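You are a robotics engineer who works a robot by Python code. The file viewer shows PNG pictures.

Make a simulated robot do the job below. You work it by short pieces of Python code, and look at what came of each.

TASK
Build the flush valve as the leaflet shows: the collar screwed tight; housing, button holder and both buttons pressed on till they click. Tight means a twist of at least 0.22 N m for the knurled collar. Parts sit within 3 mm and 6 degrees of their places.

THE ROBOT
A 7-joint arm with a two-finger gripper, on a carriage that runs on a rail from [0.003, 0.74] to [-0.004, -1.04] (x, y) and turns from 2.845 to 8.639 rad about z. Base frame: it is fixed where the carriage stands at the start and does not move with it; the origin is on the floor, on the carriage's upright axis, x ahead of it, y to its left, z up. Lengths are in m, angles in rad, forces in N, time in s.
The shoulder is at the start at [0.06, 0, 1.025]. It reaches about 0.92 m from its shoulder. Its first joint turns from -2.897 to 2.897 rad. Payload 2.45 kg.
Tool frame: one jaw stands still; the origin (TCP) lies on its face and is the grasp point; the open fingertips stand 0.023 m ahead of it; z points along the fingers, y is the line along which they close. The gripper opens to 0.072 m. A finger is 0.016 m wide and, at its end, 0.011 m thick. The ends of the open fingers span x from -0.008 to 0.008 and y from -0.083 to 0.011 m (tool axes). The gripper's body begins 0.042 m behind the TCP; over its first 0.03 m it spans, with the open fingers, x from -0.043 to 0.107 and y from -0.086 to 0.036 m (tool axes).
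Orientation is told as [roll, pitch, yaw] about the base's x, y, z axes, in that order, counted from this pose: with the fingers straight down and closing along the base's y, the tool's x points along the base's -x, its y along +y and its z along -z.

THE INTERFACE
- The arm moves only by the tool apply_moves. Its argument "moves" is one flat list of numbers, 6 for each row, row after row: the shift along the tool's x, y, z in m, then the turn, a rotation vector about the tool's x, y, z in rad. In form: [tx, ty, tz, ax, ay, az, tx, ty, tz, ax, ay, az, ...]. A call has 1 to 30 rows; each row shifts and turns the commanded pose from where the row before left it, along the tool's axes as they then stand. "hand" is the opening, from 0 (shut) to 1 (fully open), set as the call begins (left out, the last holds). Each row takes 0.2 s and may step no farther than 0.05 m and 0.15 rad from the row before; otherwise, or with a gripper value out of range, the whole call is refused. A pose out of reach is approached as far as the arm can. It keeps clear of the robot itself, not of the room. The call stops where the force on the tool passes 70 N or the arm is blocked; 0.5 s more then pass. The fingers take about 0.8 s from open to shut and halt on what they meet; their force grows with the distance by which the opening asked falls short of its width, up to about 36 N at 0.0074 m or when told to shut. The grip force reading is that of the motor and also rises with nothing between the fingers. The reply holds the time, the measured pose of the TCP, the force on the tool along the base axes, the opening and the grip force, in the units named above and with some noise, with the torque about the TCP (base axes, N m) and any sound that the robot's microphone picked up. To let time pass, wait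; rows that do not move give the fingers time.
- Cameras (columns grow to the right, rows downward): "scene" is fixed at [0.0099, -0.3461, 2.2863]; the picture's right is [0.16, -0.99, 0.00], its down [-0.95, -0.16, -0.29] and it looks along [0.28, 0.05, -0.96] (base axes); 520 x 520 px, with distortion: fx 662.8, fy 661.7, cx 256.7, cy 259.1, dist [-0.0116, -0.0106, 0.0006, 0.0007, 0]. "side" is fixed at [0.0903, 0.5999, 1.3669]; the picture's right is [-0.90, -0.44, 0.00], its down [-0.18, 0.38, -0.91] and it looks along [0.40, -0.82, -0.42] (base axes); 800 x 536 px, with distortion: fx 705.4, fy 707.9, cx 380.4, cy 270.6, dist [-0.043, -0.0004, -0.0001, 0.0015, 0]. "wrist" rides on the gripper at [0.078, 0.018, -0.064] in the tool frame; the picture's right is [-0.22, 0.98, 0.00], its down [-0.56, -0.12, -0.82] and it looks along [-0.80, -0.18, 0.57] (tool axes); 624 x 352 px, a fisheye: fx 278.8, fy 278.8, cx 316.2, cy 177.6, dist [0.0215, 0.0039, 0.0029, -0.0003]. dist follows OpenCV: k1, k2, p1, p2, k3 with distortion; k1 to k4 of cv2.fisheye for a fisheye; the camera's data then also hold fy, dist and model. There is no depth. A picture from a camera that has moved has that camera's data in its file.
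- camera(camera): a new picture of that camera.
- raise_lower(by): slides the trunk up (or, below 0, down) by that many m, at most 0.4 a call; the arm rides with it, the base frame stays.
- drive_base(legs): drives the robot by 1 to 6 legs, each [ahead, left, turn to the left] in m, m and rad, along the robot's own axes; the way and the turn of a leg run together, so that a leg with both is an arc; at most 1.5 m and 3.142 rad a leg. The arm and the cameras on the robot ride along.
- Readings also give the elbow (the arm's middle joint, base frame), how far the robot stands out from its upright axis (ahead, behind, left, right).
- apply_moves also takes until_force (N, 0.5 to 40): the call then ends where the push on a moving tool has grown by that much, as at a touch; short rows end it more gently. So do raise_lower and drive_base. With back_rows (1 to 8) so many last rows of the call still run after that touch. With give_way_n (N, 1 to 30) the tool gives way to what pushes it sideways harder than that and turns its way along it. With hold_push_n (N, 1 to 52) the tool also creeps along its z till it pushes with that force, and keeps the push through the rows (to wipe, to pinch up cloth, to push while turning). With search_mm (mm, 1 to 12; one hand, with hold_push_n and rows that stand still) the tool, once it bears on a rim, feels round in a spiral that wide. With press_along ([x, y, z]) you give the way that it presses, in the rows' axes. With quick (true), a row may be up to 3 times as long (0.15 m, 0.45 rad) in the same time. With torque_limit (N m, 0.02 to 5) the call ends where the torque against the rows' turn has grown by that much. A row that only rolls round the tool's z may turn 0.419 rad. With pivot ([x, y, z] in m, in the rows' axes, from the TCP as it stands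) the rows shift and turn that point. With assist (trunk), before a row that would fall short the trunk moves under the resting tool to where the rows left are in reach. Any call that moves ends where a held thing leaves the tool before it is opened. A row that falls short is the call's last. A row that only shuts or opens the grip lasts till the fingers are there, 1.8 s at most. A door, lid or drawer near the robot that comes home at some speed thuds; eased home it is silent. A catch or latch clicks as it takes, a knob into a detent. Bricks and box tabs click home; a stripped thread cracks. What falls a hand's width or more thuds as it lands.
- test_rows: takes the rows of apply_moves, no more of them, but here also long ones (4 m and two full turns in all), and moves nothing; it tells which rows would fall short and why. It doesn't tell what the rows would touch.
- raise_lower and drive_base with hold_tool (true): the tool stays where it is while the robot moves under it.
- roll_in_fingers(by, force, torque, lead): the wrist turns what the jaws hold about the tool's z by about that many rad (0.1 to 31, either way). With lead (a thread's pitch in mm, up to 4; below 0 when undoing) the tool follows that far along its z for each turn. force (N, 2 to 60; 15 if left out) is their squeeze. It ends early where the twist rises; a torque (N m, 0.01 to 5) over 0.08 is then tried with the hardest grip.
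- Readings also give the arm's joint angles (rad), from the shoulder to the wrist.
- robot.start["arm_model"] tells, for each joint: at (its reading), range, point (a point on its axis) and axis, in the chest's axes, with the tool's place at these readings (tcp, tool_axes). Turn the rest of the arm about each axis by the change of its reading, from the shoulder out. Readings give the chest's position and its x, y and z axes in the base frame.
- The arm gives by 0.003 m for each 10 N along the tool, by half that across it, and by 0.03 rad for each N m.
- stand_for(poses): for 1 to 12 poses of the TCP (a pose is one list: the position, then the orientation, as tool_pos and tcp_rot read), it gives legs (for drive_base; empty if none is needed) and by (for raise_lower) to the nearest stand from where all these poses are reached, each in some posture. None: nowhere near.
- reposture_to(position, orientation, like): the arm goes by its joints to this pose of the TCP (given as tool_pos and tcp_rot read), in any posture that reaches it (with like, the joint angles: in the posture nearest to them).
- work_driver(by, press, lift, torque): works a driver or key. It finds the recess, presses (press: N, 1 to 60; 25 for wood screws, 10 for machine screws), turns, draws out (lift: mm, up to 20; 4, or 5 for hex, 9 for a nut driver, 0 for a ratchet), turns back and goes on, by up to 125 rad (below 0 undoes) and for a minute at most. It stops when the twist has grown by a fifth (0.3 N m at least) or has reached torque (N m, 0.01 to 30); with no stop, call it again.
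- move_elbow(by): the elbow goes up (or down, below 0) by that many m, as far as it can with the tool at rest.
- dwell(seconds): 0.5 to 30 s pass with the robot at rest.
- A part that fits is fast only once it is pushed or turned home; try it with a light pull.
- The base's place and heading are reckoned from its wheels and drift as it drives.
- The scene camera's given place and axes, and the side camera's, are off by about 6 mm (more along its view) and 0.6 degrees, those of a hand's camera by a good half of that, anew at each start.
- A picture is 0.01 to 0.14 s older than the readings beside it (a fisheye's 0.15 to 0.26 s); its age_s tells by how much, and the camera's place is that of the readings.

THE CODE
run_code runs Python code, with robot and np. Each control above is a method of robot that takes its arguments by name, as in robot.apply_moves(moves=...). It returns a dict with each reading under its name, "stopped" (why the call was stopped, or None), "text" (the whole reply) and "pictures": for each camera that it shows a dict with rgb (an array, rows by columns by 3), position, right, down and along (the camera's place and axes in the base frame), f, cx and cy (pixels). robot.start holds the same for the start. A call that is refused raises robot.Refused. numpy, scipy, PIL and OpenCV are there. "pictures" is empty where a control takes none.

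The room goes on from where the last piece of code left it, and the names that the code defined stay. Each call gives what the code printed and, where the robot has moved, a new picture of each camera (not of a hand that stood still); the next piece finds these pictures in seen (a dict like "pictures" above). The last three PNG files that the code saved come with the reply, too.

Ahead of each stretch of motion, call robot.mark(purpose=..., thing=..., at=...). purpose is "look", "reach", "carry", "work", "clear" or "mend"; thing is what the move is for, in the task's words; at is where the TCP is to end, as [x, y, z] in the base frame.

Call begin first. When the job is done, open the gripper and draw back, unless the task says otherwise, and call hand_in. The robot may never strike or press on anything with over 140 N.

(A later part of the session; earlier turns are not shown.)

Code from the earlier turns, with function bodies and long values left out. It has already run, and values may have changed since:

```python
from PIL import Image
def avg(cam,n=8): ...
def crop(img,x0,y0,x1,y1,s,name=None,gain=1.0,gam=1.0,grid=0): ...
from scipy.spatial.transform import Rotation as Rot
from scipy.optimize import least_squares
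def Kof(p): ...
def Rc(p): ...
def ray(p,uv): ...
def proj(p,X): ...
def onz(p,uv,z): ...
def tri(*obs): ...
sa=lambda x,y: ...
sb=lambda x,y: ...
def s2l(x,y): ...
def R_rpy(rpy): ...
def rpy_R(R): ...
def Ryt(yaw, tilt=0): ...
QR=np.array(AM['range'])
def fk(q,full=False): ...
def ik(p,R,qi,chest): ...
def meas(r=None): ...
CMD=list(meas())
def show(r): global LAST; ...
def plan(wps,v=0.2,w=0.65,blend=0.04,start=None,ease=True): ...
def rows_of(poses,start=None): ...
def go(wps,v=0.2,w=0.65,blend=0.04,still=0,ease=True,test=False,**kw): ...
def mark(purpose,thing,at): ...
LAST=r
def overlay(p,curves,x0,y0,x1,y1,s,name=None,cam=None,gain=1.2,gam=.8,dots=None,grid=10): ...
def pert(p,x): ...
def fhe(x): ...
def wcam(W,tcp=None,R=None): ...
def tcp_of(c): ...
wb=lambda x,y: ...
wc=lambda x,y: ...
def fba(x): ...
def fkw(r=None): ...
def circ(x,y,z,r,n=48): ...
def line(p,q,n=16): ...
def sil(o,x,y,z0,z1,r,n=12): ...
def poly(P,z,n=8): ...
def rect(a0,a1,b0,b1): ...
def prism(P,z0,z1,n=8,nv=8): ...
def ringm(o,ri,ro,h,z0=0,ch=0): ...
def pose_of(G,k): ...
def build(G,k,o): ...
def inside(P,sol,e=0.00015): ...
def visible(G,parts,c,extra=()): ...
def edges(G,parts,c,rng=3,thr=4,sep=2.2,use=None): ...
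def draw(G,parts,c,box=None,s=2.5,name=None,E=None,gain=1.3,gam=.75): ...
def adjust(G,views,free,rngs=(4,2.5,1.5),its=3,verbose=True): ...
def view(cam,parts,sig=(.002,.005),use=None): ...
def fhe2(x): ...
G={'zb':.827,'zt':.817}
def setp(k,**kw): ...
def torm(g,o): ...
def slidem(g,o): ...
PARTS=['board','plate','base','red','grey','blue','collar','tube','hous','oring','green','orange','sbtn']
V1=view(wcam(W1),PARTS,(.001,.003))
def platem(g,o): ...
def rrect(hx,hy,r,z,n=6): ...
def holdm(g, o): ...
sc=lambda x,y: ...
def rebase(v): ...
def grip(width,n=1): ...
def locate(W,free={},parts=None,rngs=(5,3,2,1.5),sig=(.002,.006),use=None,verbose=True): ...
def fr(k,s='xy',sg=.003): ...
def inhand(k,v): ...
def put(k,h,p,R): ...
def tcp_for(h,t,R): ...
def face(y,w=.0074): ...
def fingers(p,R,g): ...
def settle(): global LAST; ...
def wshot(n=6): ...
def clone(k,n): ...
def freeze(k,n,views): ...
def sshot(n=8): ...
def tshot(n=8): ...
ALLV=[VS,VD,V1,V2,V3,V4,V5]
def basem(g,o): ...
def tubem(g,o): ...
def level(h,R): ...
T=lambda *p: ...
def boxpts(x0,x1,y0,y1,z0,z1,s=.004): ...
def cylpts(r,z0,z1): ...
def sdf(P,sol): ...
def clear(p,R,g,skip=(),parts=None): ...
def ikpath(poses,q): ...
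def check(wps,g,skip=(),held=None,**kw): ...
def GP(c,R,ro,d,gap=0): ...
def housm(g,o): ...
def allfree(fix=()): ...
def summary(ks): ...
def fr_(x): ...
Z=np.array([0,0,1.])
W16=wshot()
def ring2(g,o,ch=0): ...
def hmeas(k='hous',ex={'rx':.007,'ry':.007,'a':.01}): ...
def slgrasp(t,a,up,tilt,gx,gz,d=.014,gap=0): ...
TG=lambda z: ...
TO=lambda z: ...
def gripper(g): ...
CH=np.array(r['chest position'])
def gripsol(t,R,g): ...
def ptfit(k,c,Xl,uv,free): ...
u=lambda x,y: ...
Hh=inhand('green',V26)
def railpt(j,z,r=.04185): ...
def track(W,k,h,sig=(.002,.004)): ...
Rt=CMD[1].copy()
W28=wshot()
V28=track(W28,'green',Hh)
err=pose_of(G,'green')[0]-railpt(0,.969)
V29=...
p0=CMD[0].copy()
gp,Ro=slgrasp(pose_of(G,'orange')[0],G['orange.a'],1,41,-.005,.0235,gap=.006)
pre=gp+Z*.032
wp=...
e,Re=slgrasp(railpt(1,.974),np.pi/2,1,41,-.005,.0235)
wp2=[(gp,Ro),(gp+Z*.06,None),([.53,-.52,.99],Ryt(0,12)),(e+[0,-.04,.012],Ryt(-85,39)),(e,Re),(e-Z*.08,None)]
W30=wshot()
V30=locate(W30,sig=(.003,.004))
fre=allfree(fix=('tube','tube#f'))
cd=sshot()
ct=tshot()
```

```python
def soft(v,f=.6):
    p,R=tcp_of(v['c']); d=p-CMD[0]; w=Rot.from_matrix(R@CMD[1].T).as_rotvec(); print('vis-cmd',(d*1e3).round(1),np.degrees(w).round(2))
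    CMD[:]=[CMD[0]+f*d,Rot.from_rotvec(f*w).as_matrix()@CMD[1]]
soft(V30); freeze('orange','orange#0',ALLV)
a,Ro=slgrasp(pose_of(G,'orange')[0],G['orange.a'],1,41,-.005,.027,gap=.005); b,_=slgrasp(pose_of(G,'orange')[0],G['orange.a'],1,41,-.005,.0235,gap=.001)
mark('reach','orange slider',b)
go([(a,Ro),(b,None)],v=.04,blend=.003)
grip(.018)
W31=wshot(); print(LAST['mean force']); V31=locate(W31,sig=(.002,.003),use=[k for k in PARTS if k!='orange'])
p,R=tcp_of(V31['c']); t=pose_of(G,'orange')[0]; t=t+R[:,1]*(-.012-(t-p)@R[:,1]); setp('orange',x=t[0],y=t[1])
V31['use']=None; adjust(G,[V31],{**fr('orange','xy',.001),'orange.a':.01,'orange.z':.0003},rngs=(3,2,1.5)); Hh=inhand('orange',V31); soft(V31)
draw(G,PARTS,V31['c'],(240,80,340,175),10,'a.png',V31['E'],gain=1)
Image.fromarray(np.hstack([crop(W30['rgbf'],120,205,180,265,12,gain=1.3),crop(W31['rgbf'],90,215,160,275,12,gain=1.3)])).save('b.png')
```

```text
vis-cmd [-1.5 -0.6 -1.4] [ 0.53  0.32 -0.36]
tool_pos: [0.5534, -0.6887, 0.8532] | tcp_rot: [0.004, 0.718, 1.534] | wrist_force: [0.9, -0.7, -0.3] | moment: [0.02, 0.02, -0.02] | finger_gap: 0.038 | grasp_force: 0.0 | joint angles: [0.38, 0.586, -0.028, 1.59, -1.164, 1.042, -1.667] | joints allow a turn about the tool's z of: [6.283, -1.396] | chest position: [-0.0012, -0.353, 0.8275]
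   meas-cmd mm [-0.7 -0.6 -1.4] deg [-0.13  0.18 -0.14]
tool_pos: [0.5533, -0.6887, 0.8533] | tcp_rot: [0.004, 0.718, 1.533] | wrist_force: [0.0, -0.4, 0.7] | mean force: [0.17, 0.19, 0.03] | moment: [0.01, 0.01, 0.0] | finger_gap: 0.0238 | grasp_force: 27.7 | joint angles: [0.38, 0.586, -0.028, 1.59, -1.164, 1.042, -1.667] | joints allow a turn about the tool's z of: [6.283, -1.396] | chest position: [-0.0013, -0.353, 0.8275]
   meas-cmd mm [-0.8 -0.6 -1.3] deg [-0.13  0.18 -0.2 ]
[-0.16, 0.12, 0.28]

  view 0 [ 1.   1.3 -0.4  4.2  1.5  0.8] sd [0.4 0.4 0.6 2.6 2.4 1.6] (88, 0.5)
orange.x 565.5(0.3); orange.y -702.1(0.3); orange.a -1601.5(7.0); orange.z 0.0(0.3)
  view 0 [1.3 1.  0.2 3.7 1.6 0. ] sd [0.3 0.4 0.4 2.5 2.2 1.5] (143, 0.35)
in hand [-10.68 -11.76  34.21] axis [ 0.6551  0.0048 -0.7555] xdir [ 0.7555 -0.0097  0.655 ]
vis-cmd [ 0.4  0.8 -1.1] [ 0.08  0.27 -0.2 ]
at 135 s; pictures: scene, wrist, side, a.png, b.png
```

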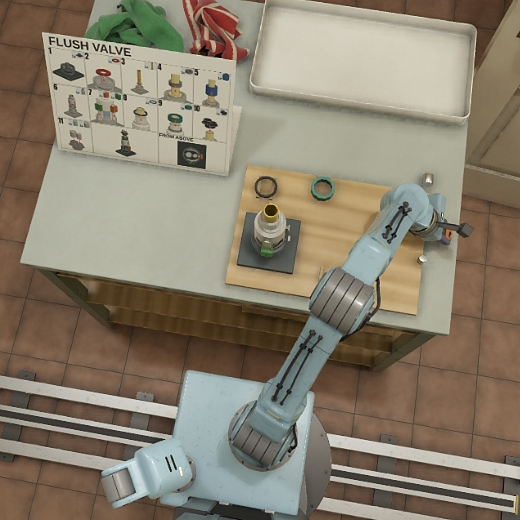

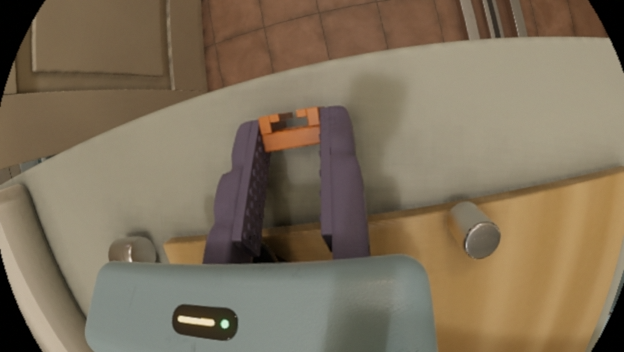

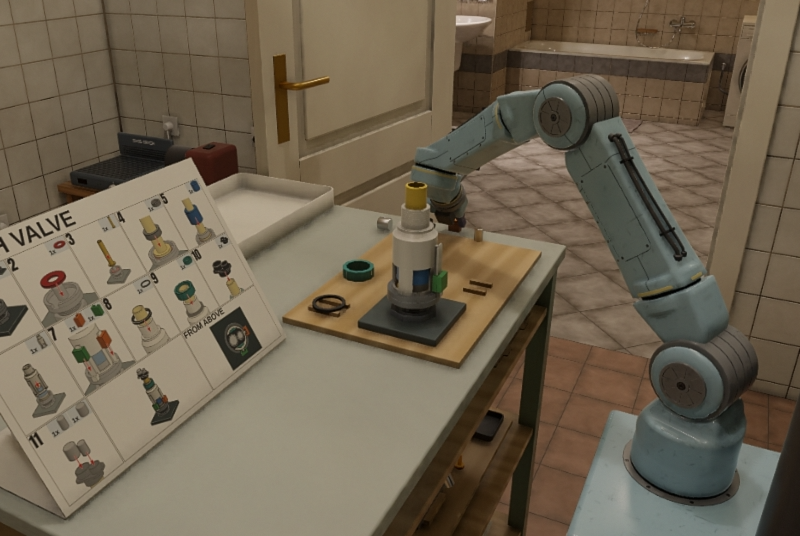

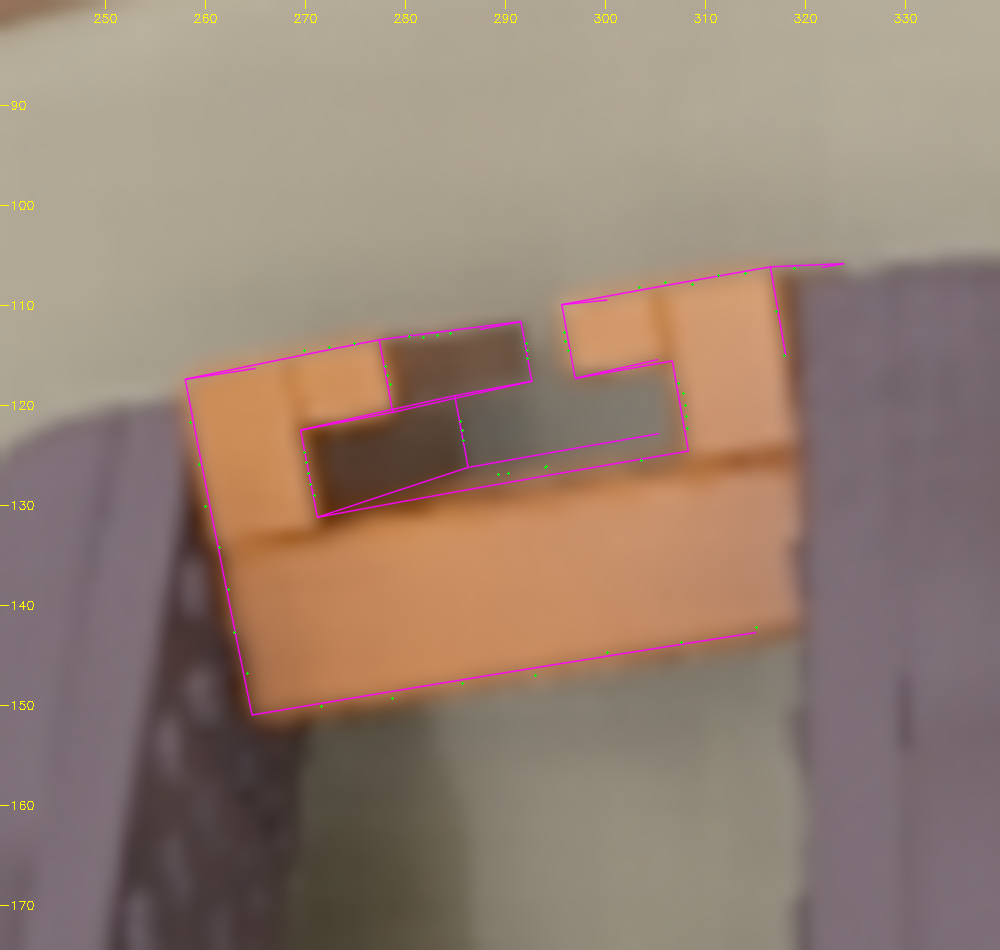

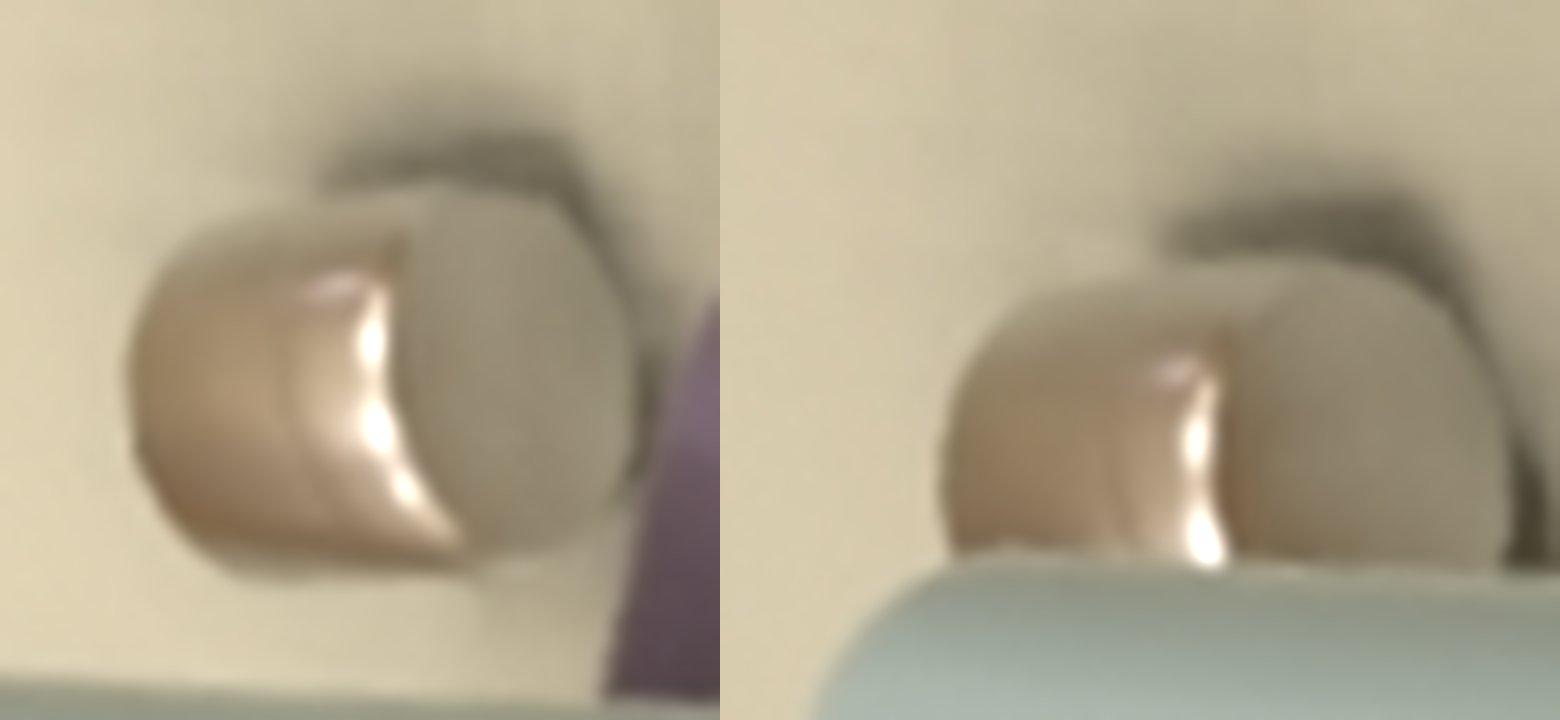

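```python
setp('orange',tb=.0071)
Rt=Rot.from_euler('z',G['hous.a']+np.pi/2).as_matrix()@Hh[1].T
e=T(*railpt(1,.976)); p0=CMD[0].copy()
wp=[(p0+Z*.06,None),([.525,-.53,.975],Ryt(0,10)),(e+[0,-.04,.008],Ryt(-85,39)),(e+[0,-.005,.006],Rt),(e,None)]
check(wp+[(T(*railpt(1,.8944)),None)],.024,['orange'],v=.15,blend=.02); go(wp,test=True,v=.15,w=.7,blend=.02)
print(len(plan(wp,v=.17,w=.72,blend=.02)))
Image.fromarray(np.hstack([crop(W31['rgbf'],440,195,510,265,11,gain=1.3),crop(W16['rgbf'],452,205,522,275,11,gain=1.2)])).save('b.png')
```

```text
[('hous', (3.5, 'mov', 29)), ('blue', (9.2, 'mov', 30)), ('tube', (14.6, 'cam', 32)), ('holder', (16.7, 'motor', 0)), ('table', (18.4, 'mov', 0))]
28 every row is in reach
27
at 135 s; pictures: scene, wrist, side, b.png
```

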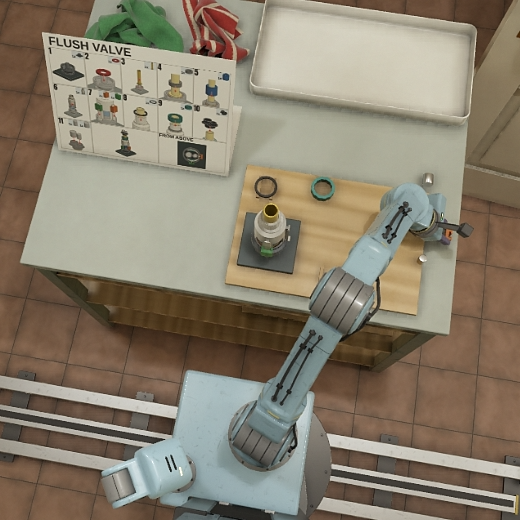

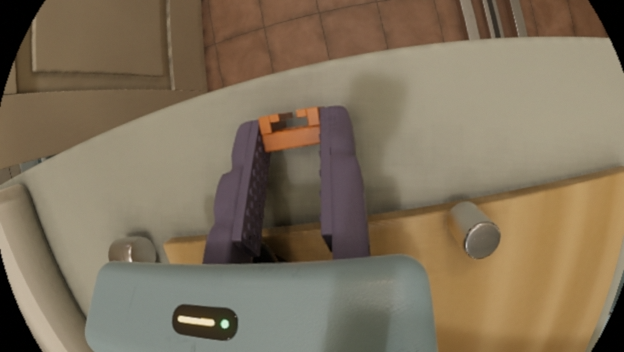

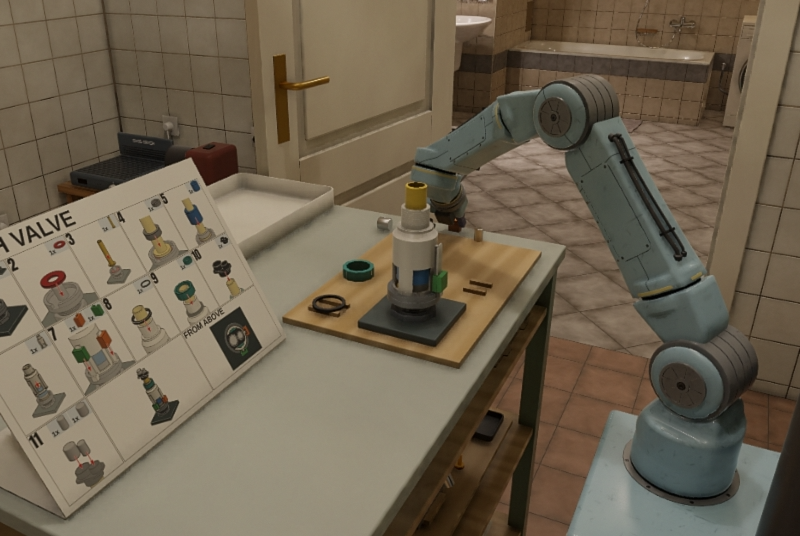

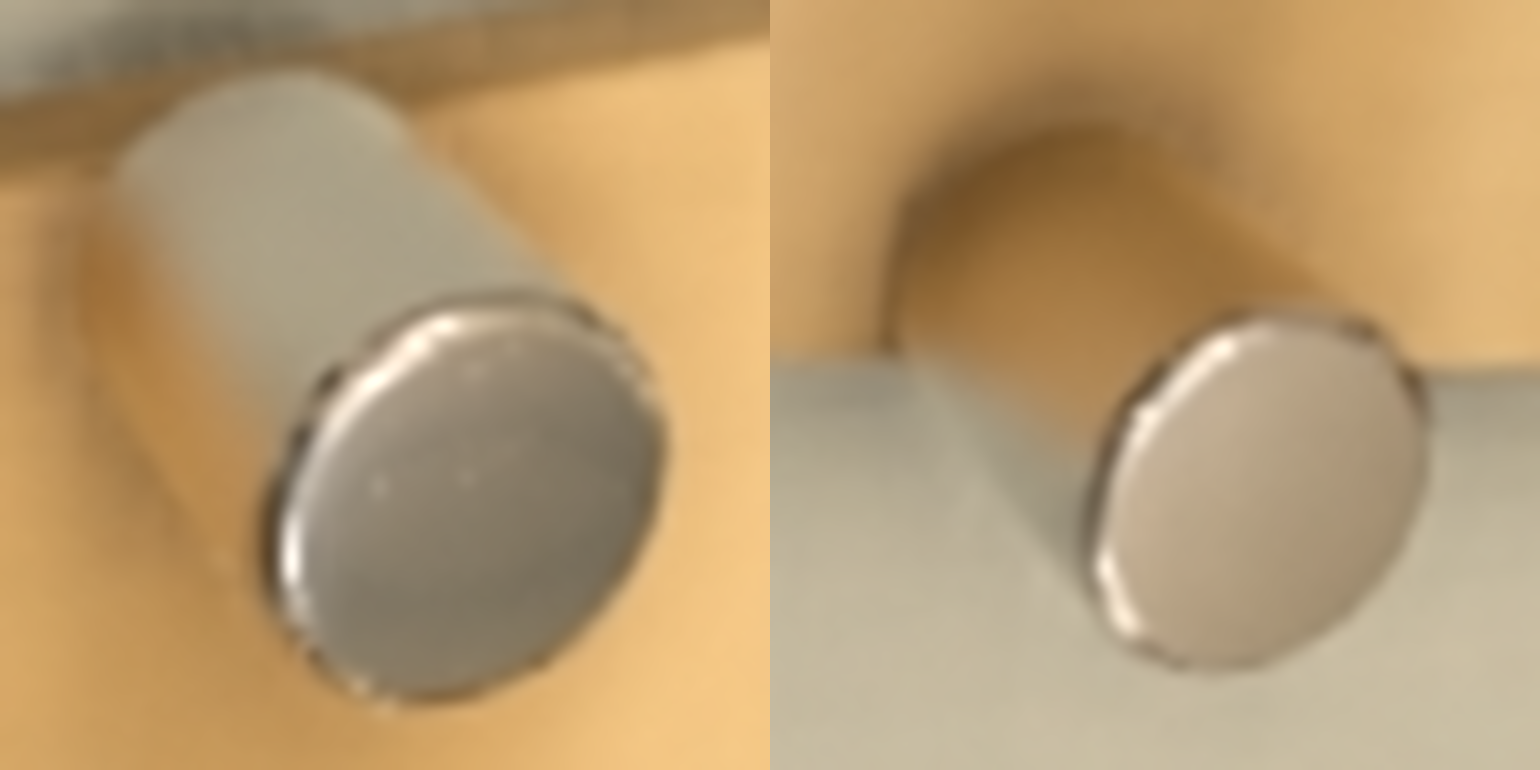

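```python
mark('carry','orange slider',T(*railpt(1,.8944))); go(wp,v=.15,w=.68,blend=.02)
W32=wshot(); V32=track(W32,'orange',Hh); print(np.array(railpt(1,.968))*1e3, tcp_of(V32['c'])[0]-CMD[0])
draw(G,PARTS,V32['c'],(200,20,380,170),8,'a.png',V32['E'],gain=1.1);pass
```

```text
tool_pos: [0.4863, -0.3519, 1.0077] | tcp_rot: [0.014, 0.71, -1.572] | wrist_force: [0.5, 0.3, -0.4] | moment: [0.03, -0.01, 0.02] | finger_gap: 0.0238 | grasp_force: 28.4 | joint angles: [-0.068, 0.227, -0.403, 1.693, 0.166, 1.855, 0.499] | joints allow a turn about the tool's z of: [3.491, -3.665] | chest position: [-0.0014, -0.353, 0.8275]
   meas-cmd mm [-3.5  0.5 -1.2] deg [-0.25 -0.33  0.19]

  view 0 [-0.1  1.  -0.6 -5.  -0.  -1.5] sd [0.1 0.1 0.2 0.5 0.6 0.5] (480, 0.25)
orange [ 475.18 -337.57  973.9 ] a,rx,ry [1569.6   -9.3   -5.8]
[ 478.3494 -337.9442  968.    ] [-0.0033  0.0007 -0.0019]
at 142 s; pictures: scene, wrist, side, a.png
```

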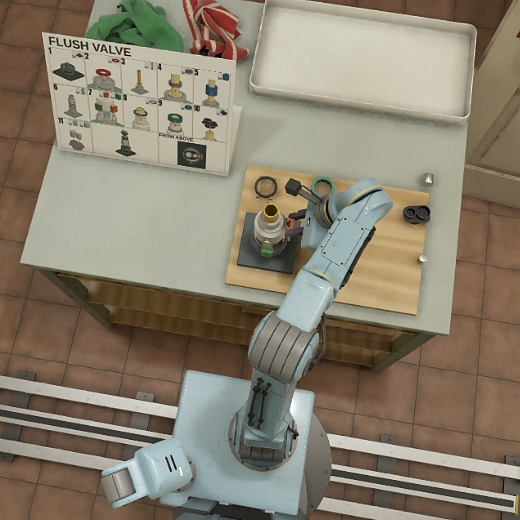

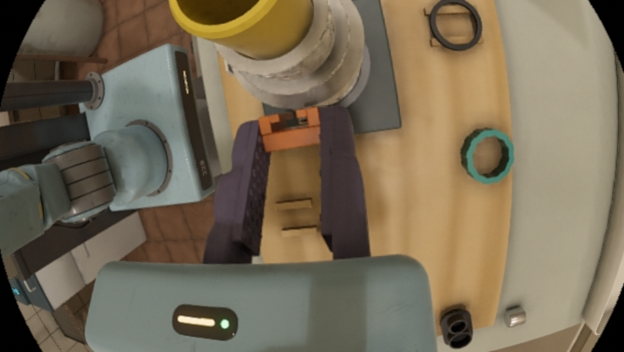

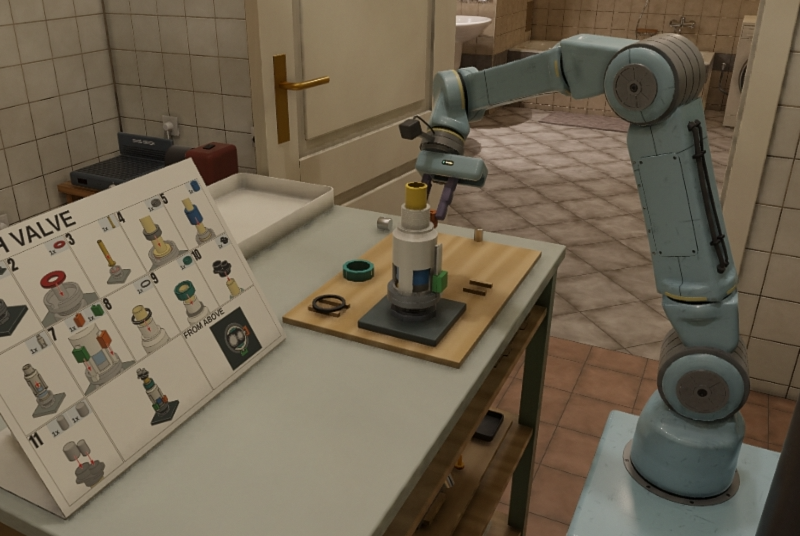

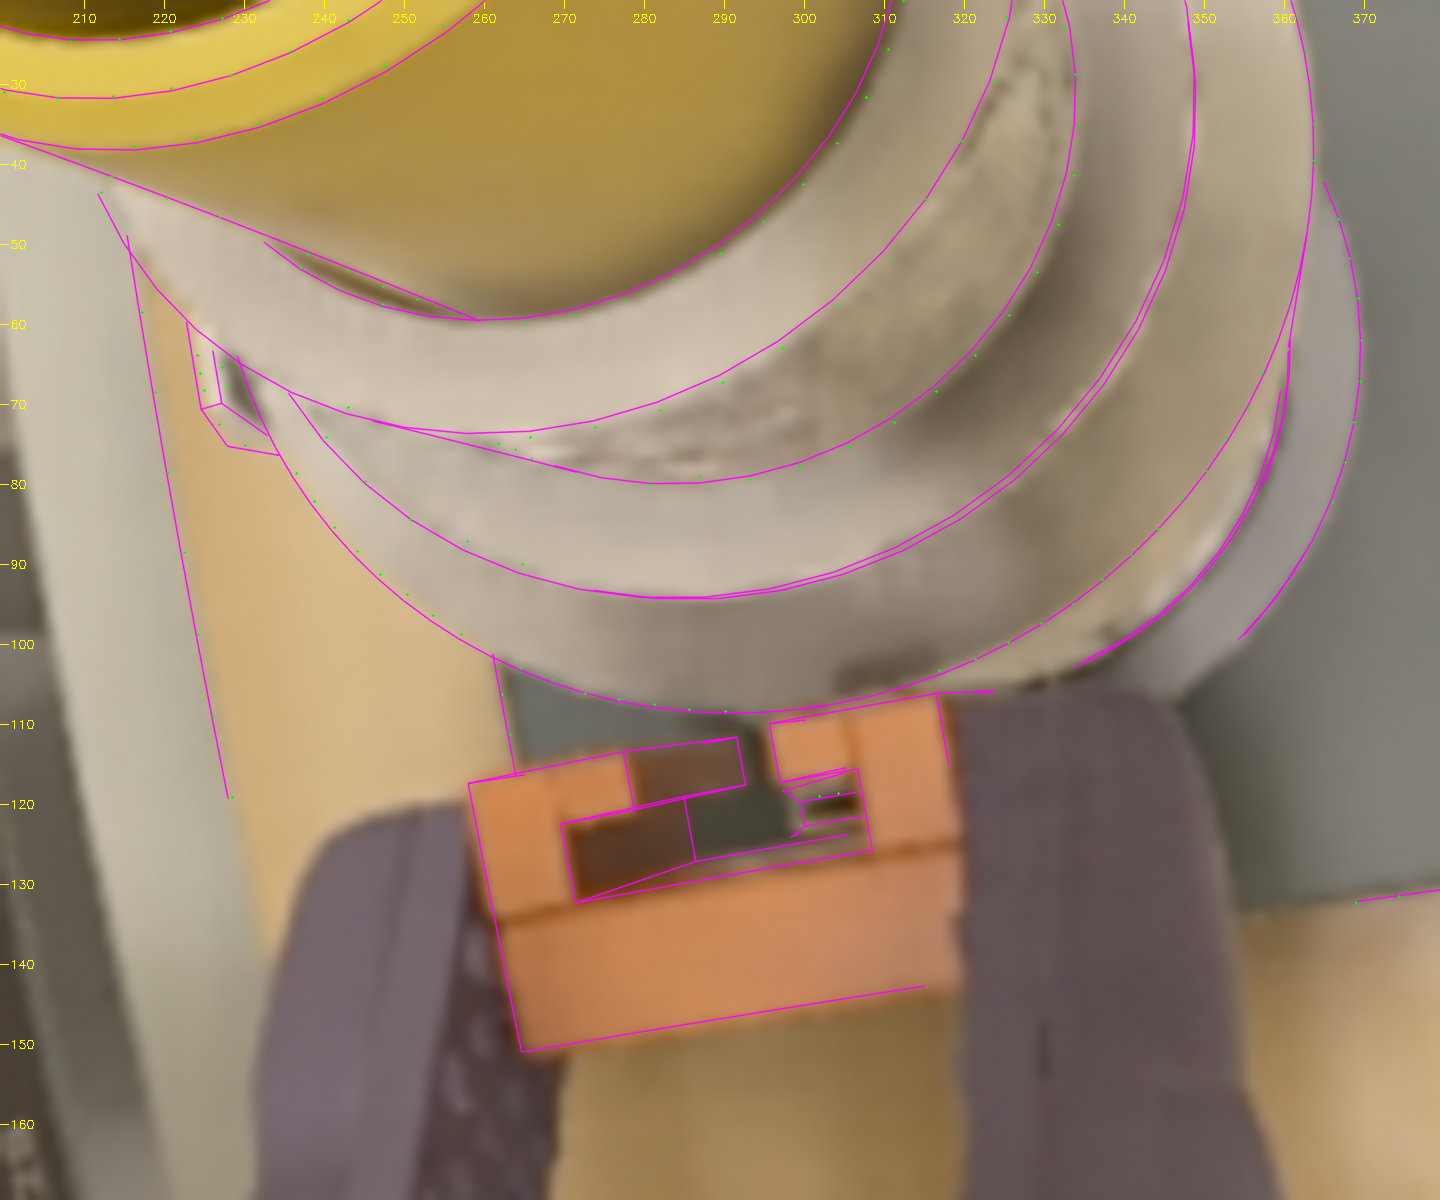

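```python
soft(V32,.75)
go([(T(*railpt(1,.970)),Rt)],v=.007)
W33=wshot(); V33=track(W33,'orange',Hh); err=pose_of(G,'orange')[0]-railpt(1,.969); print('err',err*1e3)
if abs(err[1])<.0008 and abs(err[0])<.0014:
    rebase(V33); dxy=np.r_[-.6*err[:2],0]; z0=G['orange.z']; p0=CMD[0].copy()
    r=go([(p0+dxy-Z*.001,None),(p0+dxy+Z*(.958-z0),None)],v=.012,blend=.001,until_force=4)
    if not r['stopped']: r=go([(p0+dxy+Z*(.8935-z0),None)],v=.025,until_force=4)
    W34=wshot(); print(LAST['mean force']); V34=track(W34,'orange',Hh); draw(G,PARTS,V34['c'],(170,0,420,240),5,'a.png',V34['E'])
```

```text
vis-cmd [-3.3  0.7 -1.9] [-0.54 -0.33  0.16]
tool_pos: [0.489, -0.3535, 1.0026] | tcp_rot: [0.01, 0.719, -1.571] | wrist_force: [-0.1, 0.6, -0.2] | moment: [-0.02, -0.02, 0.02] | finger_gap: 0.0238 | grasp_force: 27.9 | joint angles: [-0.061, 0.239, -0.401, 1.695, 0.176, 1.855, 0.485] | joints allow a turn about the tool's z of: [3.491, -3.665] | chest position: [-0.0012, -0.353, 0.8275]
   meas-cmd mm [-0.8 -1.1 -0.3] deg [ 0.27 -0.16  0.4 ]

  view 0 [-0.3  1.3 -0.2 -5.9 -2.3 -4.3] sd [0.1 0.1 0.2 0.5 0.6 0.5] (467, 0.25)
orange [ 477.51 -338.28  969.6 ] a,rx,ry [1569.4   -1.2   -5.1]
err [-0.8378 -0.339   0.6038]
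vision tcp [ 0.4888 -0.3527  1.0026] vis-cmd mm [-1.  -0.3 -0.3] deg [-0.07 -0.29  0.15] vis-meas [-0.1  0.8 -0.1] [-0.34 -0.13 -0.25]
tool_pos: [0.4907, -0.353, 0.9924] | tcp_rot: [0.01, 0.719, -1.571] | wrist_force: [0.0, 0.0, 0.2] | moment: [-0.01, 0.04, 0.01] | finger_gap: 0.0238 | grasp_force: 28.1 | joint angles: [-0.063, 0.248, -0.403, 1.719, 0.197, 1.822, 0.48] | joints allow a turn about the tool's z of: [3.491, -3.665] | chest position: [-0.0013, -0.353, 0.8275]
   meas-cmd mm [ 1.4 -0.5  1.4] deg [0.34 0.13 0.25]
STOPPED stopped in row 9: the force on the tool changed by as much as was asked; the commanded pose now lies on the row's line, as far along as the tool got
tool_pos: [0.4891, -0.353, 0.9615] | tcp_rot: [0.01, 0.719, -1.571] | wrist_force: [-0.6, -0.7, -0.3] | moment: [0.03, -0.02, 0.01] | finger_gap: 0.0238 | grasp_force: 28.5 | joint angles: [-0.063, 0.271, -0.403, 1.785, 0.248, 1.74, 0.454] | joints allow a turn about the tool's z of: [3.665, -3.665] | chest position: [-0.0013, -0.353, 0.8275] | stopped in row 9: the force on the tool changed by as much as was asked; the commanded pose now lies on the row's line, as far along as the tool got
   meas-cmd mm [0. 0. 0.] deg [0.34 0.13 0.25]
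[0.25, -0.03, 0.16]

  view 0 [ 0.3  1.6  0.9 -4.3  1.4 -3.9] sd [0.1 0.1 0.1 0.5 0.6 0.5] (407, 0.25)
orange [ 477.91 -337.33  929.5 ] a,rx,ry [1569.8    0.4   -1.4]
at 148 s; pictures: scene, wrist, side, a.png
```

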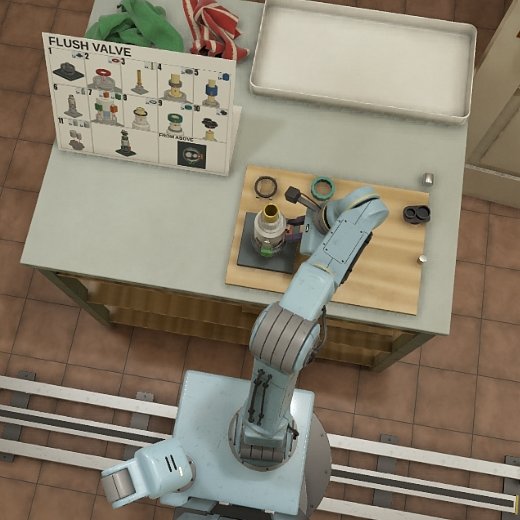

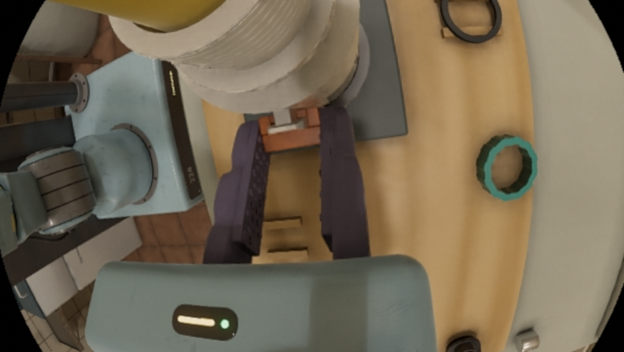

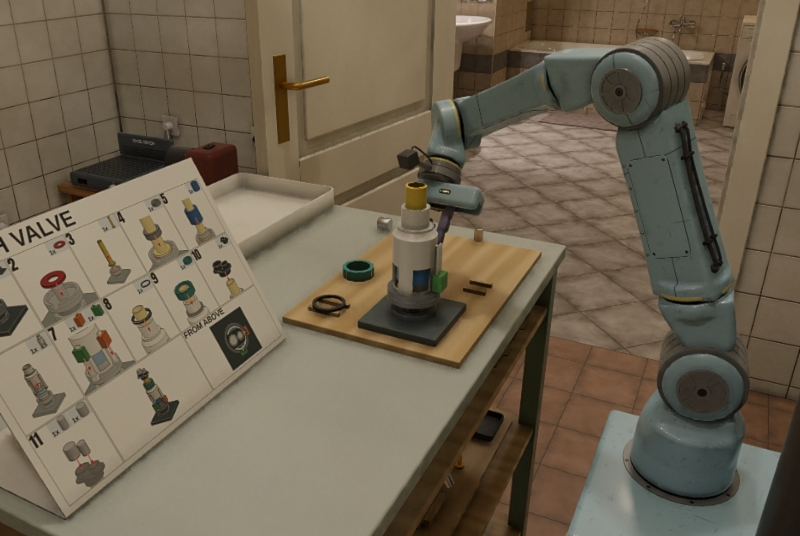

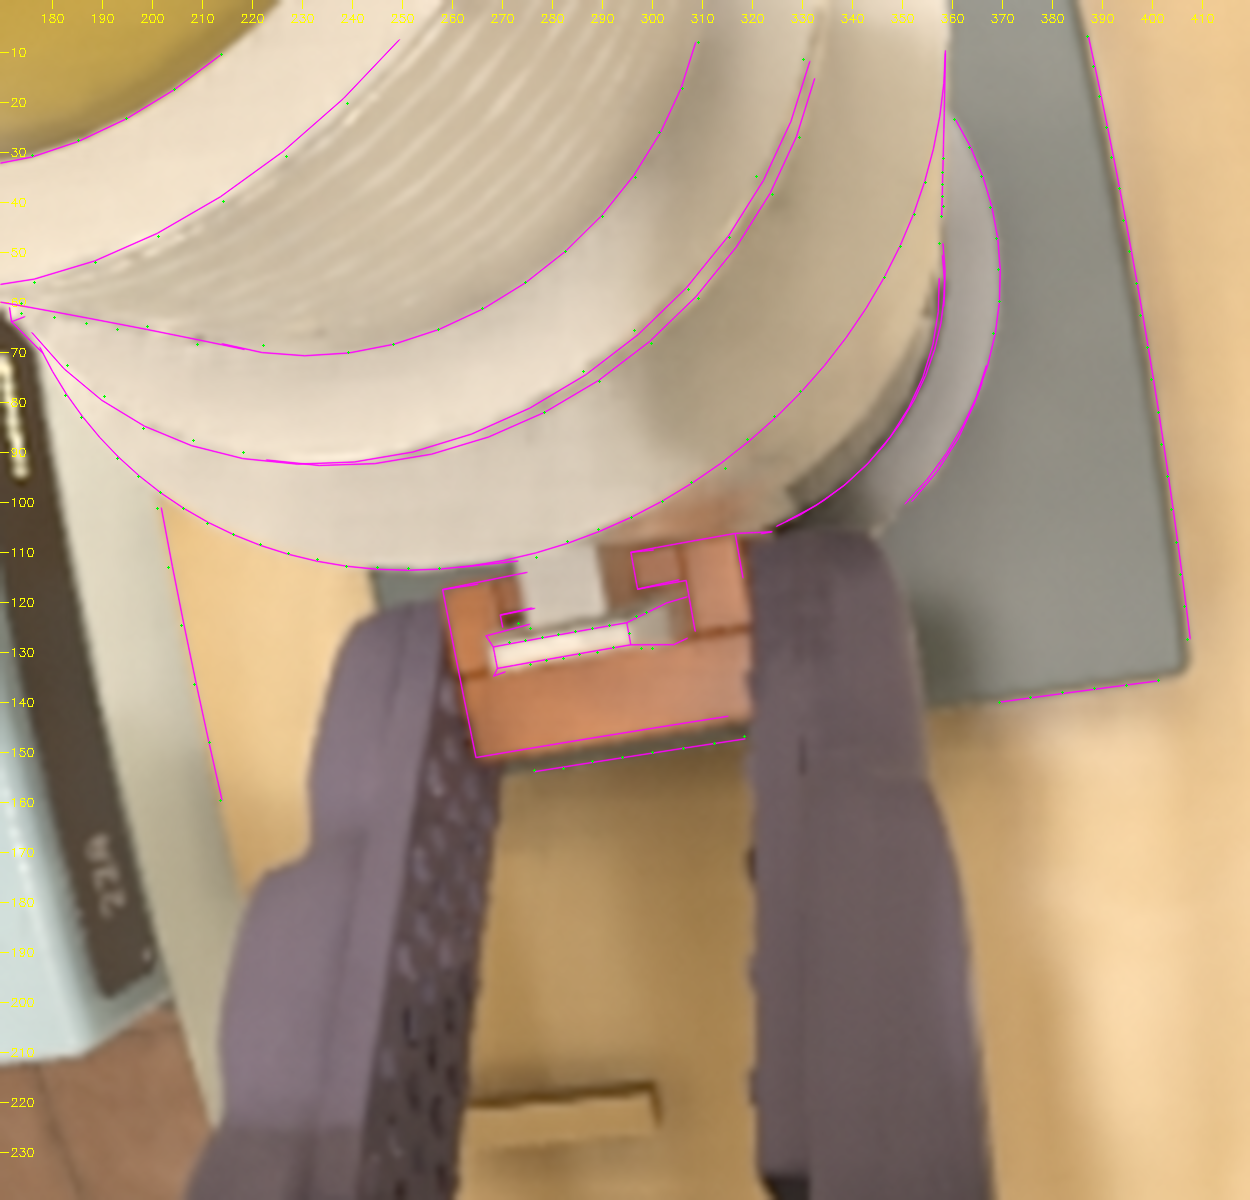

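```python
rebase(V34); z0=G['orange.z']; p0=CMD[0].copy(); dxy=np.array([.0002,-.0005,0])
r=go([(p0+dxy-Z*.001,None),(p0+dxy+Z*(.8935-z0),None)],v=.02,blend=.001,until_force=5)
W35=wshot(); print(LAST['mean force']); V35=track(W35,'orange',Hh); draw(G,PARTS,V35['c'],(120,0,420,200),4,'a.png',V35['E']);pass
```

```text
vision tcp [ 0.4893 -0.3518  0.9624] vis-cmd mm [0.2 1.2 0.9] deg [0.09 0.21 0.02] vis-meas [0.1 1.2 1. ] [-0.24  0.08 -0.22]
STOPPED stopped in row 12: the force on the tool changed by as much as was asked; the commanded pose now lies on the row's line, as far along as the tool got
tool_pos: [0.4922, -0.3538, 0.929] | tcp_rot: [0.01, 0.719, -1.571] | wrist_force: [-0.7, -0.1, 1.1] | moment: [0.04, 0.04, -0.01] | finger_gap: 0.0238 | grasp_force: 27.8 | joint angles: [-0.059, 0.307, -0.403, 1.845, 0.307, 1.66, 0.417] | joints allow a turn about the tool's z of: [3.665, -3.665] | chest position: [-0.0013, -0.353, 0.8275] | stopped in row 12: the force on the tool changed by as much as was asked; the commanded pose now lies on the row's line, as far along as the tool got
   meas-cmd mm [0. 0. 0.] deg [ 0.24 -0.08  0.22]
[-0.17, 0.07, 0.53]

  view 0 [-0.9  1.  -0.6 -2.1  3.2 -1.5] sd [0.2 0.1 0.1 0.6 1.  0.6] (287, 0.36)
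orange [ 479.47 -338.42  895.63] a,rx,ry [1572.3    2.6    0.4]
at 151 s; pictures: scene, wrist, side, a.png
```

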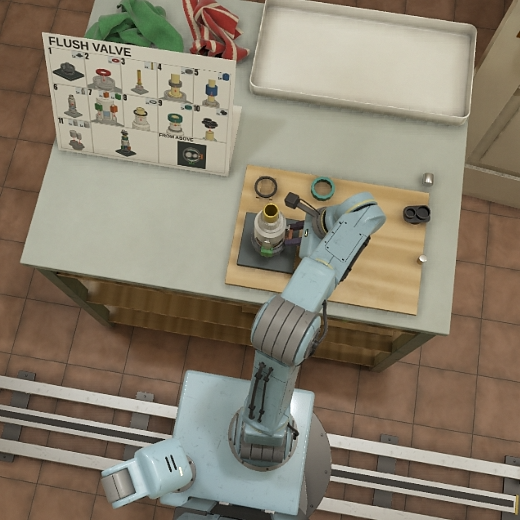

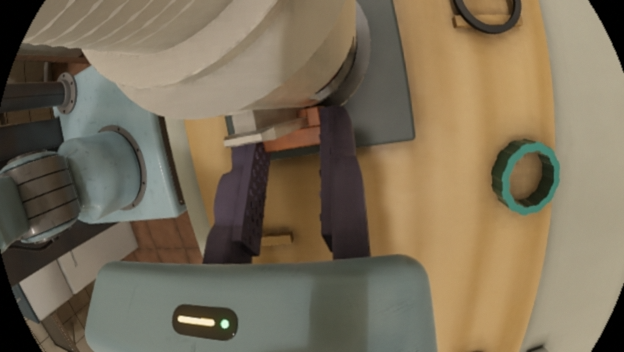

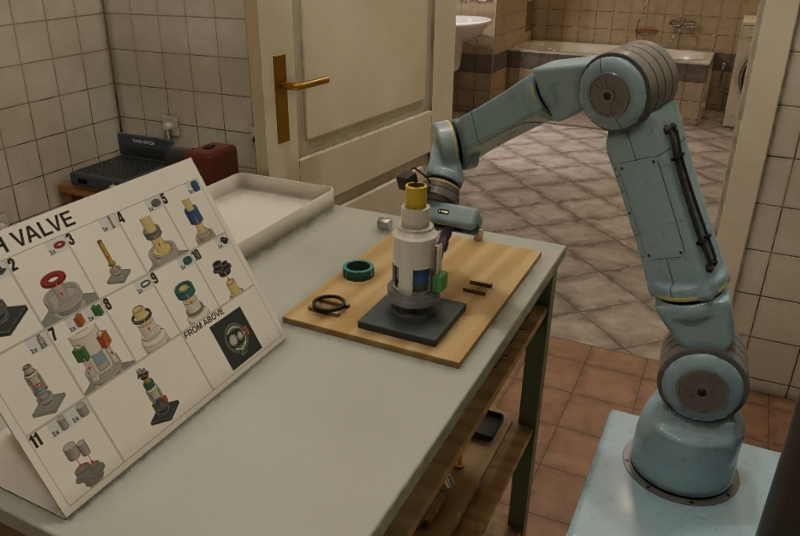

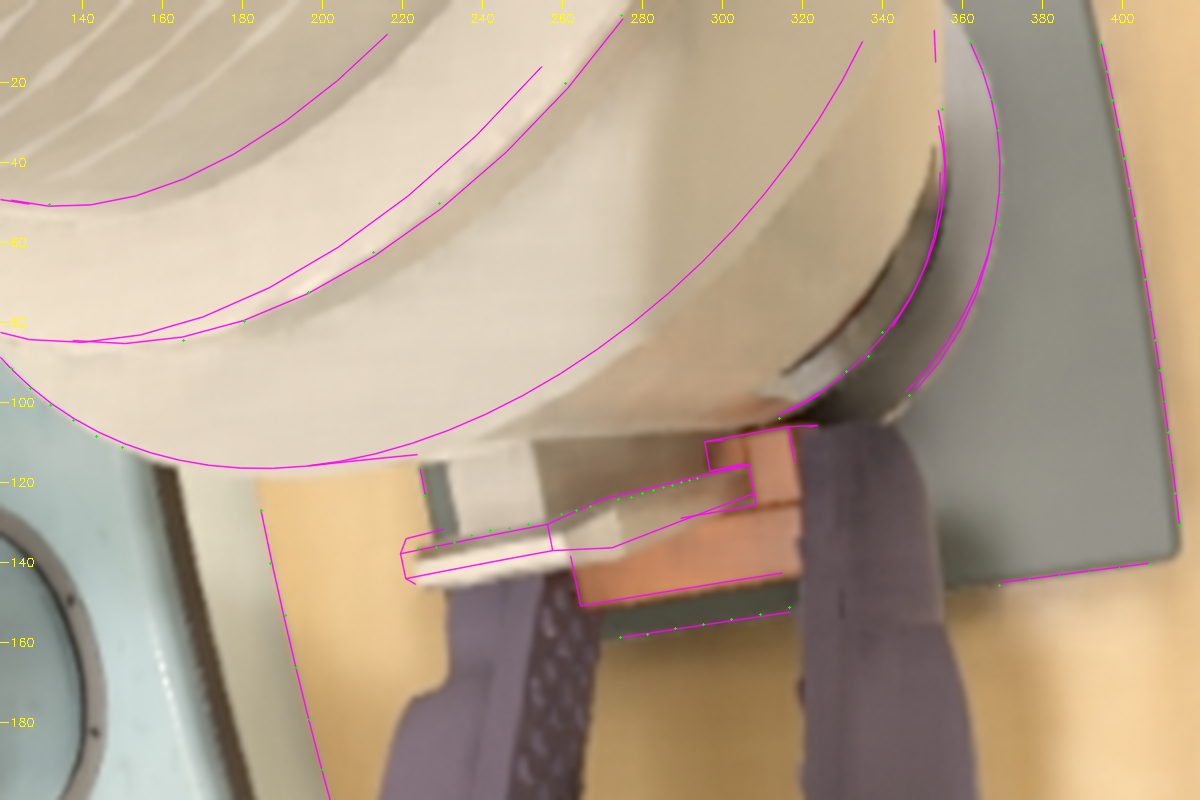

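```python
CMD[0]=meas()[0]+[-.0003,.001,0]; p0=CMD[0].copy(); setp('orange',x=railpt(1,0)[0],y=railpt(1,0)[1],z=.8945,rx=0,ry=0)
print('leaflet foot',onz(V1['c'],[wc(808,718),wc(678,1010)],G['zt']))
def armclear(poses,parts=('hous','tube')):
    q=np.array(LAST['joint angles']); best=1
    for p,R in poses:
        q,e=ik(p,R,q,CH); ps=fk(q,True)[2]+CH; P=np.r_[line(ps[2],ps[3]),line(ps[3],ps[4]),line(ps[4],ps[5])]
        best=min(best,min(sdf(P,build(G,k,Z)[1]).min() for k in parts)-.05)
    print('arm clearance',round(best,3),'end q',q.round(2))
Rr=Ryt(-90,43); ox,oy,oz=G['oring.x'],G['oring.y'],G['oring.z']+G['oring.r']
def ogp(gap,dz=0): return np.array([ox,oy,oz+dz])-Rr@[-.003,-.0273-gap,.0178]
pre=ogp(.005,.035)
wp=[(p0+[.003,-.003,.003],None),(p0+[.008,-.035,.012],None),(p0+[.06,-.04,.015],None),(pre+[-.003,-.06,.02],Rr),(pre+Z*.008,None),(pre,None)]
check(wp+[(ogp(0),None)],.066,v=.15,blend=.02); armclear(plan(wp+[(ogp(0),None)])); go(wp,test=True)
```

```text
leaflet foot [[ 0.6344 -0.1707  0.8206]
 [ 0.8293 -0.1679  0.8206]]
[('oring', (1.1, 'fix', 12)), ('board', (3.4, 'fix', 12)), ('orange', (4.3, 'fix', 0)), ('hous', (9.6, 'fix', 0)), ('table', (15.3, 'fix', 12))]
arm clearance 0.032 end q [0.08 0.68 0.   1.42 0.37 1.48 0.72]
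9 every row is in reach
at 151 s; pictures: scene, wrist, side
```

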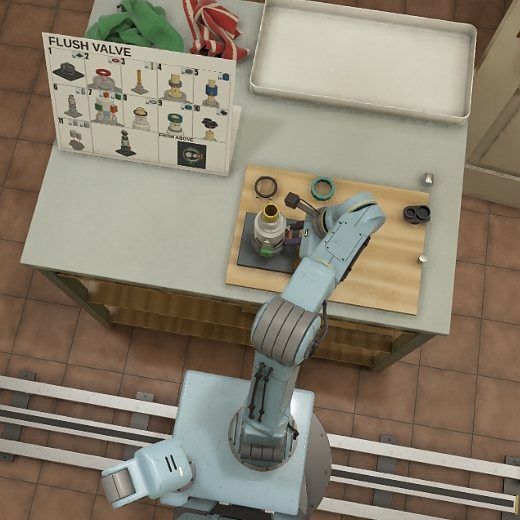

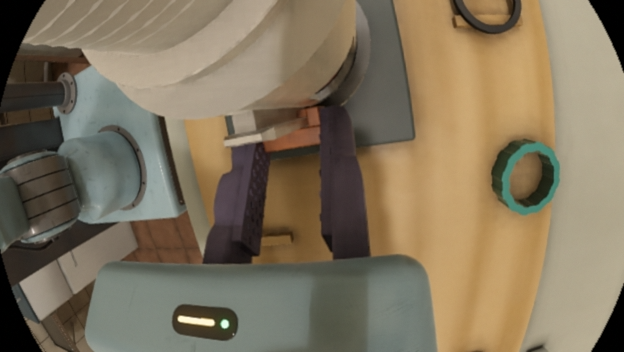

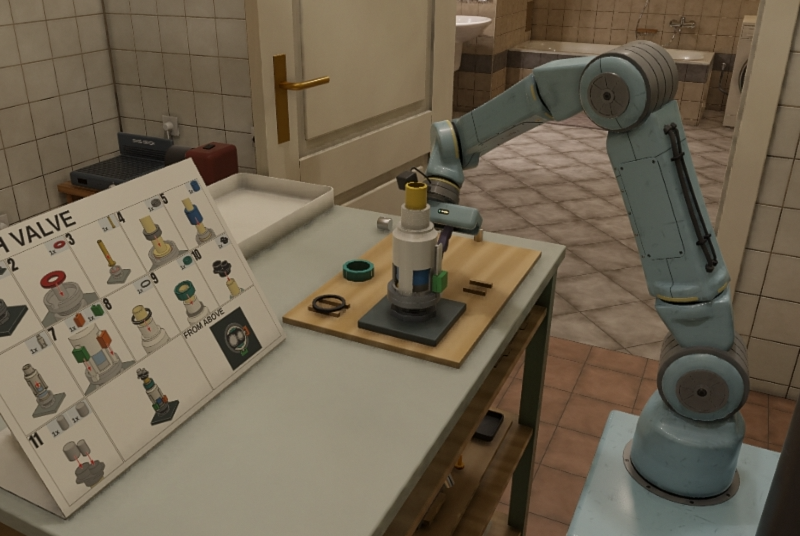

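```python
def ik3(p,R,qi,chest,q3):
    def f(q):
        a,b=fk(q); return np.r_[(a+chest-p)*10,Rot.from_matrix(b@R.T).as_rotvec()*2,0.003*(q-qi),0.3*(q[2]-q3)]
    s=least_squares(f,np.clip(qi,QR[:,0]+1e-3,QR[:,1]-1e-3),bounds=(QR[:,0],QR[:,1])); return s.x,np.linalg.norm(s.fun[:6])
def armd(p,R,q3,dz=0,qi=None,parts=('hous','tube')):
    q,e=ik3(p,R,np.array(LAST['joint angles']) if qi is None else qi,CH+Z*dz,q3); ps=fk(q,True)[2]+CH+Z*dz; P=np.r_[line(ps[2],ps[3]),line(ps[3],ps[4]),line(ps[4],ps[5])]
    return round(float(min(sdf(P,build(G,k,Z)[1]).min() for k in parts)-.05),3),round(float(e),3),q.round(1).tolist()
print(LAST['elbow'])
for dz in(0,.2):
    for q3 in(-.6,-.4,0): print(dz,q3,armd(ogp(0),Rr,q3,dz))
```

```text
[0.2166, -0.3632, 1.2051]
0 -0.6 (-0.017, 0.0, [-0.3, 0.7, -0.6, 1.4, 0.6, 1.8, 0.4])
0 -0.4 (0.0, 0.0, [-0.2, 0.7, -0.4, 1.4, 0.5, 1.7, 0.5])
0 0 (0.032, 0.0, [0.1, 0.7, -0.0, 1.4, 0.4, 1.5, 0.7])
0.2 -0.6 (0.031, 0.0, [-0.3, 1.1, -0.6, 1.5, 0.9, 1.6, 0.2])
0.2 -0.4 (0.045, 0.0, [-0.2, 1.0, -0.4, 1.5, 0.8, 1.4, 0.3])
0.2 0 (0.07, 0.0, [0.1, 1.0, -0.0, 1.5, 0.6, 1.2, 0.5])
at 151 s; pictures: none, as the robot has not moved
```

```python
mark('clear','orange slider',wp[2][0]); grip(.033)
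go(wp[:3],v=.12,blend=.015,hand=.066/.072)
mark('reach','O-ring',ogp(0))
m0=meas(); r=robot.raise_lower(by=.2,hold_tool=True); show(r); CH=np.array(r['chest position']); CMD[0]=CMD[0]+meas()[0]-m0[0]
print(armd(ogp(0),Rr,r['joint angles'][2]))
go(wp[3:],v=.13,blend=.02)
W36=wshot(); V36=locate(W36,{**fr('oring','xyz',.0005),'oring.R':.0002,'oring.r':.0002},sig=(.003,.004)); soft(V36,.7)
draw(G,PARTS,V36['c'],(0,0,624,280),2.6,'a.png',V36['E']);pass
```

```text
tool_pos: [0.491, -0.3534, 0.9287] | tcp_rot: [0.01, 0.719, -1.571] | wrist_force: [-0.5, -0.3, 0.3] | mean force: [-0.78, 0.2, 0.01] | moment: [0.01, 0.0, 0.01] | finger_gap: 0.0332 | grasp_force: 0.0 | joint angles: [-0.059, 0.311, -0.403, 1.841, 0.307, 1.662, 0.417] | joints allow a turn about the tool's z of: [3.665, -3.665] | chest position: [-0.0013, -0.353, 0.8275]
   meas-cmd mm [-0.9 -0.6 -0.3] deg [ 0.24 -0.08  0.22]
tool_pos: [0.5517, -0.3942, 0.944] | tcp_rot: [0.008, 0.716, -1.574] | wrist_force: [-0.8, -0.2, -0.1] | moment: [0.03, 0.0, -0.01] | finger_gap: 0.0665 | grasp_force: 0.1 | joint angles: [0.044, 0.456, -0.38, 1.56, 0.223, 1.857, 0.374] | joints allow a turn about the tool's z of: [3.491, -4.712] | chest position: [-0.0012, -0.353, 0.8275]
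   meas-cmd mm [-0.2 -1.4 -0. ] deg [0.07 0.01 0.13]
tool_pos: [0.5522, -0.3928, 0.9427] | tcp_rot: [0.01, 0.717, -1.573] | wrist_force: [-0.2, 0.0, 0.6] | moment: [0.02, -0.02, -0.02] | finger_gap: 0.0665 | grasp_force: 0.1 | joint angles: [0.051, 0.724, -0.368, 1.794, 0.565, 1.457, 0.154] | chest position: [-0.0015, -0.3546, 1.0258]
   meas-cmd mm [ 0.3  0.  -1.3] deg [ 0.13 -0.08  0.11]
(0.047, 0.0, [-0.1, 1.0, -0.4, 1.5, 0.8, 1.4, 0.3])
tool_pos: [0.6436, -0.2761, 0.8934] | tcp_rot: [-0.007, 0.749, -1.581] | wrist_force: [0.3, -0.4, -0.8] | moment: [0.0, 0.03, -0.02] | finger_gap: 0.0665 | grasp_force: 0.0 | joint angles: [-0.112, 0.937, -0.307, 1.503, 0.721, 1.407, 0.375] | joints allow a turn about the tool's z of: [3.491, -4.712] | chest position: [-0.0016, -0.3546, 1.0257]
   meas-cmd mm [-2.5  0.1  0.6] deg [-0.08  0.29 -0.31]
oring.x 613.0(0.2); oring.y -265.8(0.1); oring.z 839.9(0.4); oring.R 24.3(0.1); oring.r 3.0(0.0)
  view 0 [-0.1  0.7 -1.6  1.8 -0.1  1.9] sd [0.3 0.3 0.3 1.5 1.8 1.1] (251, 0.25)
vis-cmd [-2.5  0.8 -0.7] [ 0.02  0.29 -0.2 ]
at 160 s; pictures: scene, wrist, side, a.png
```

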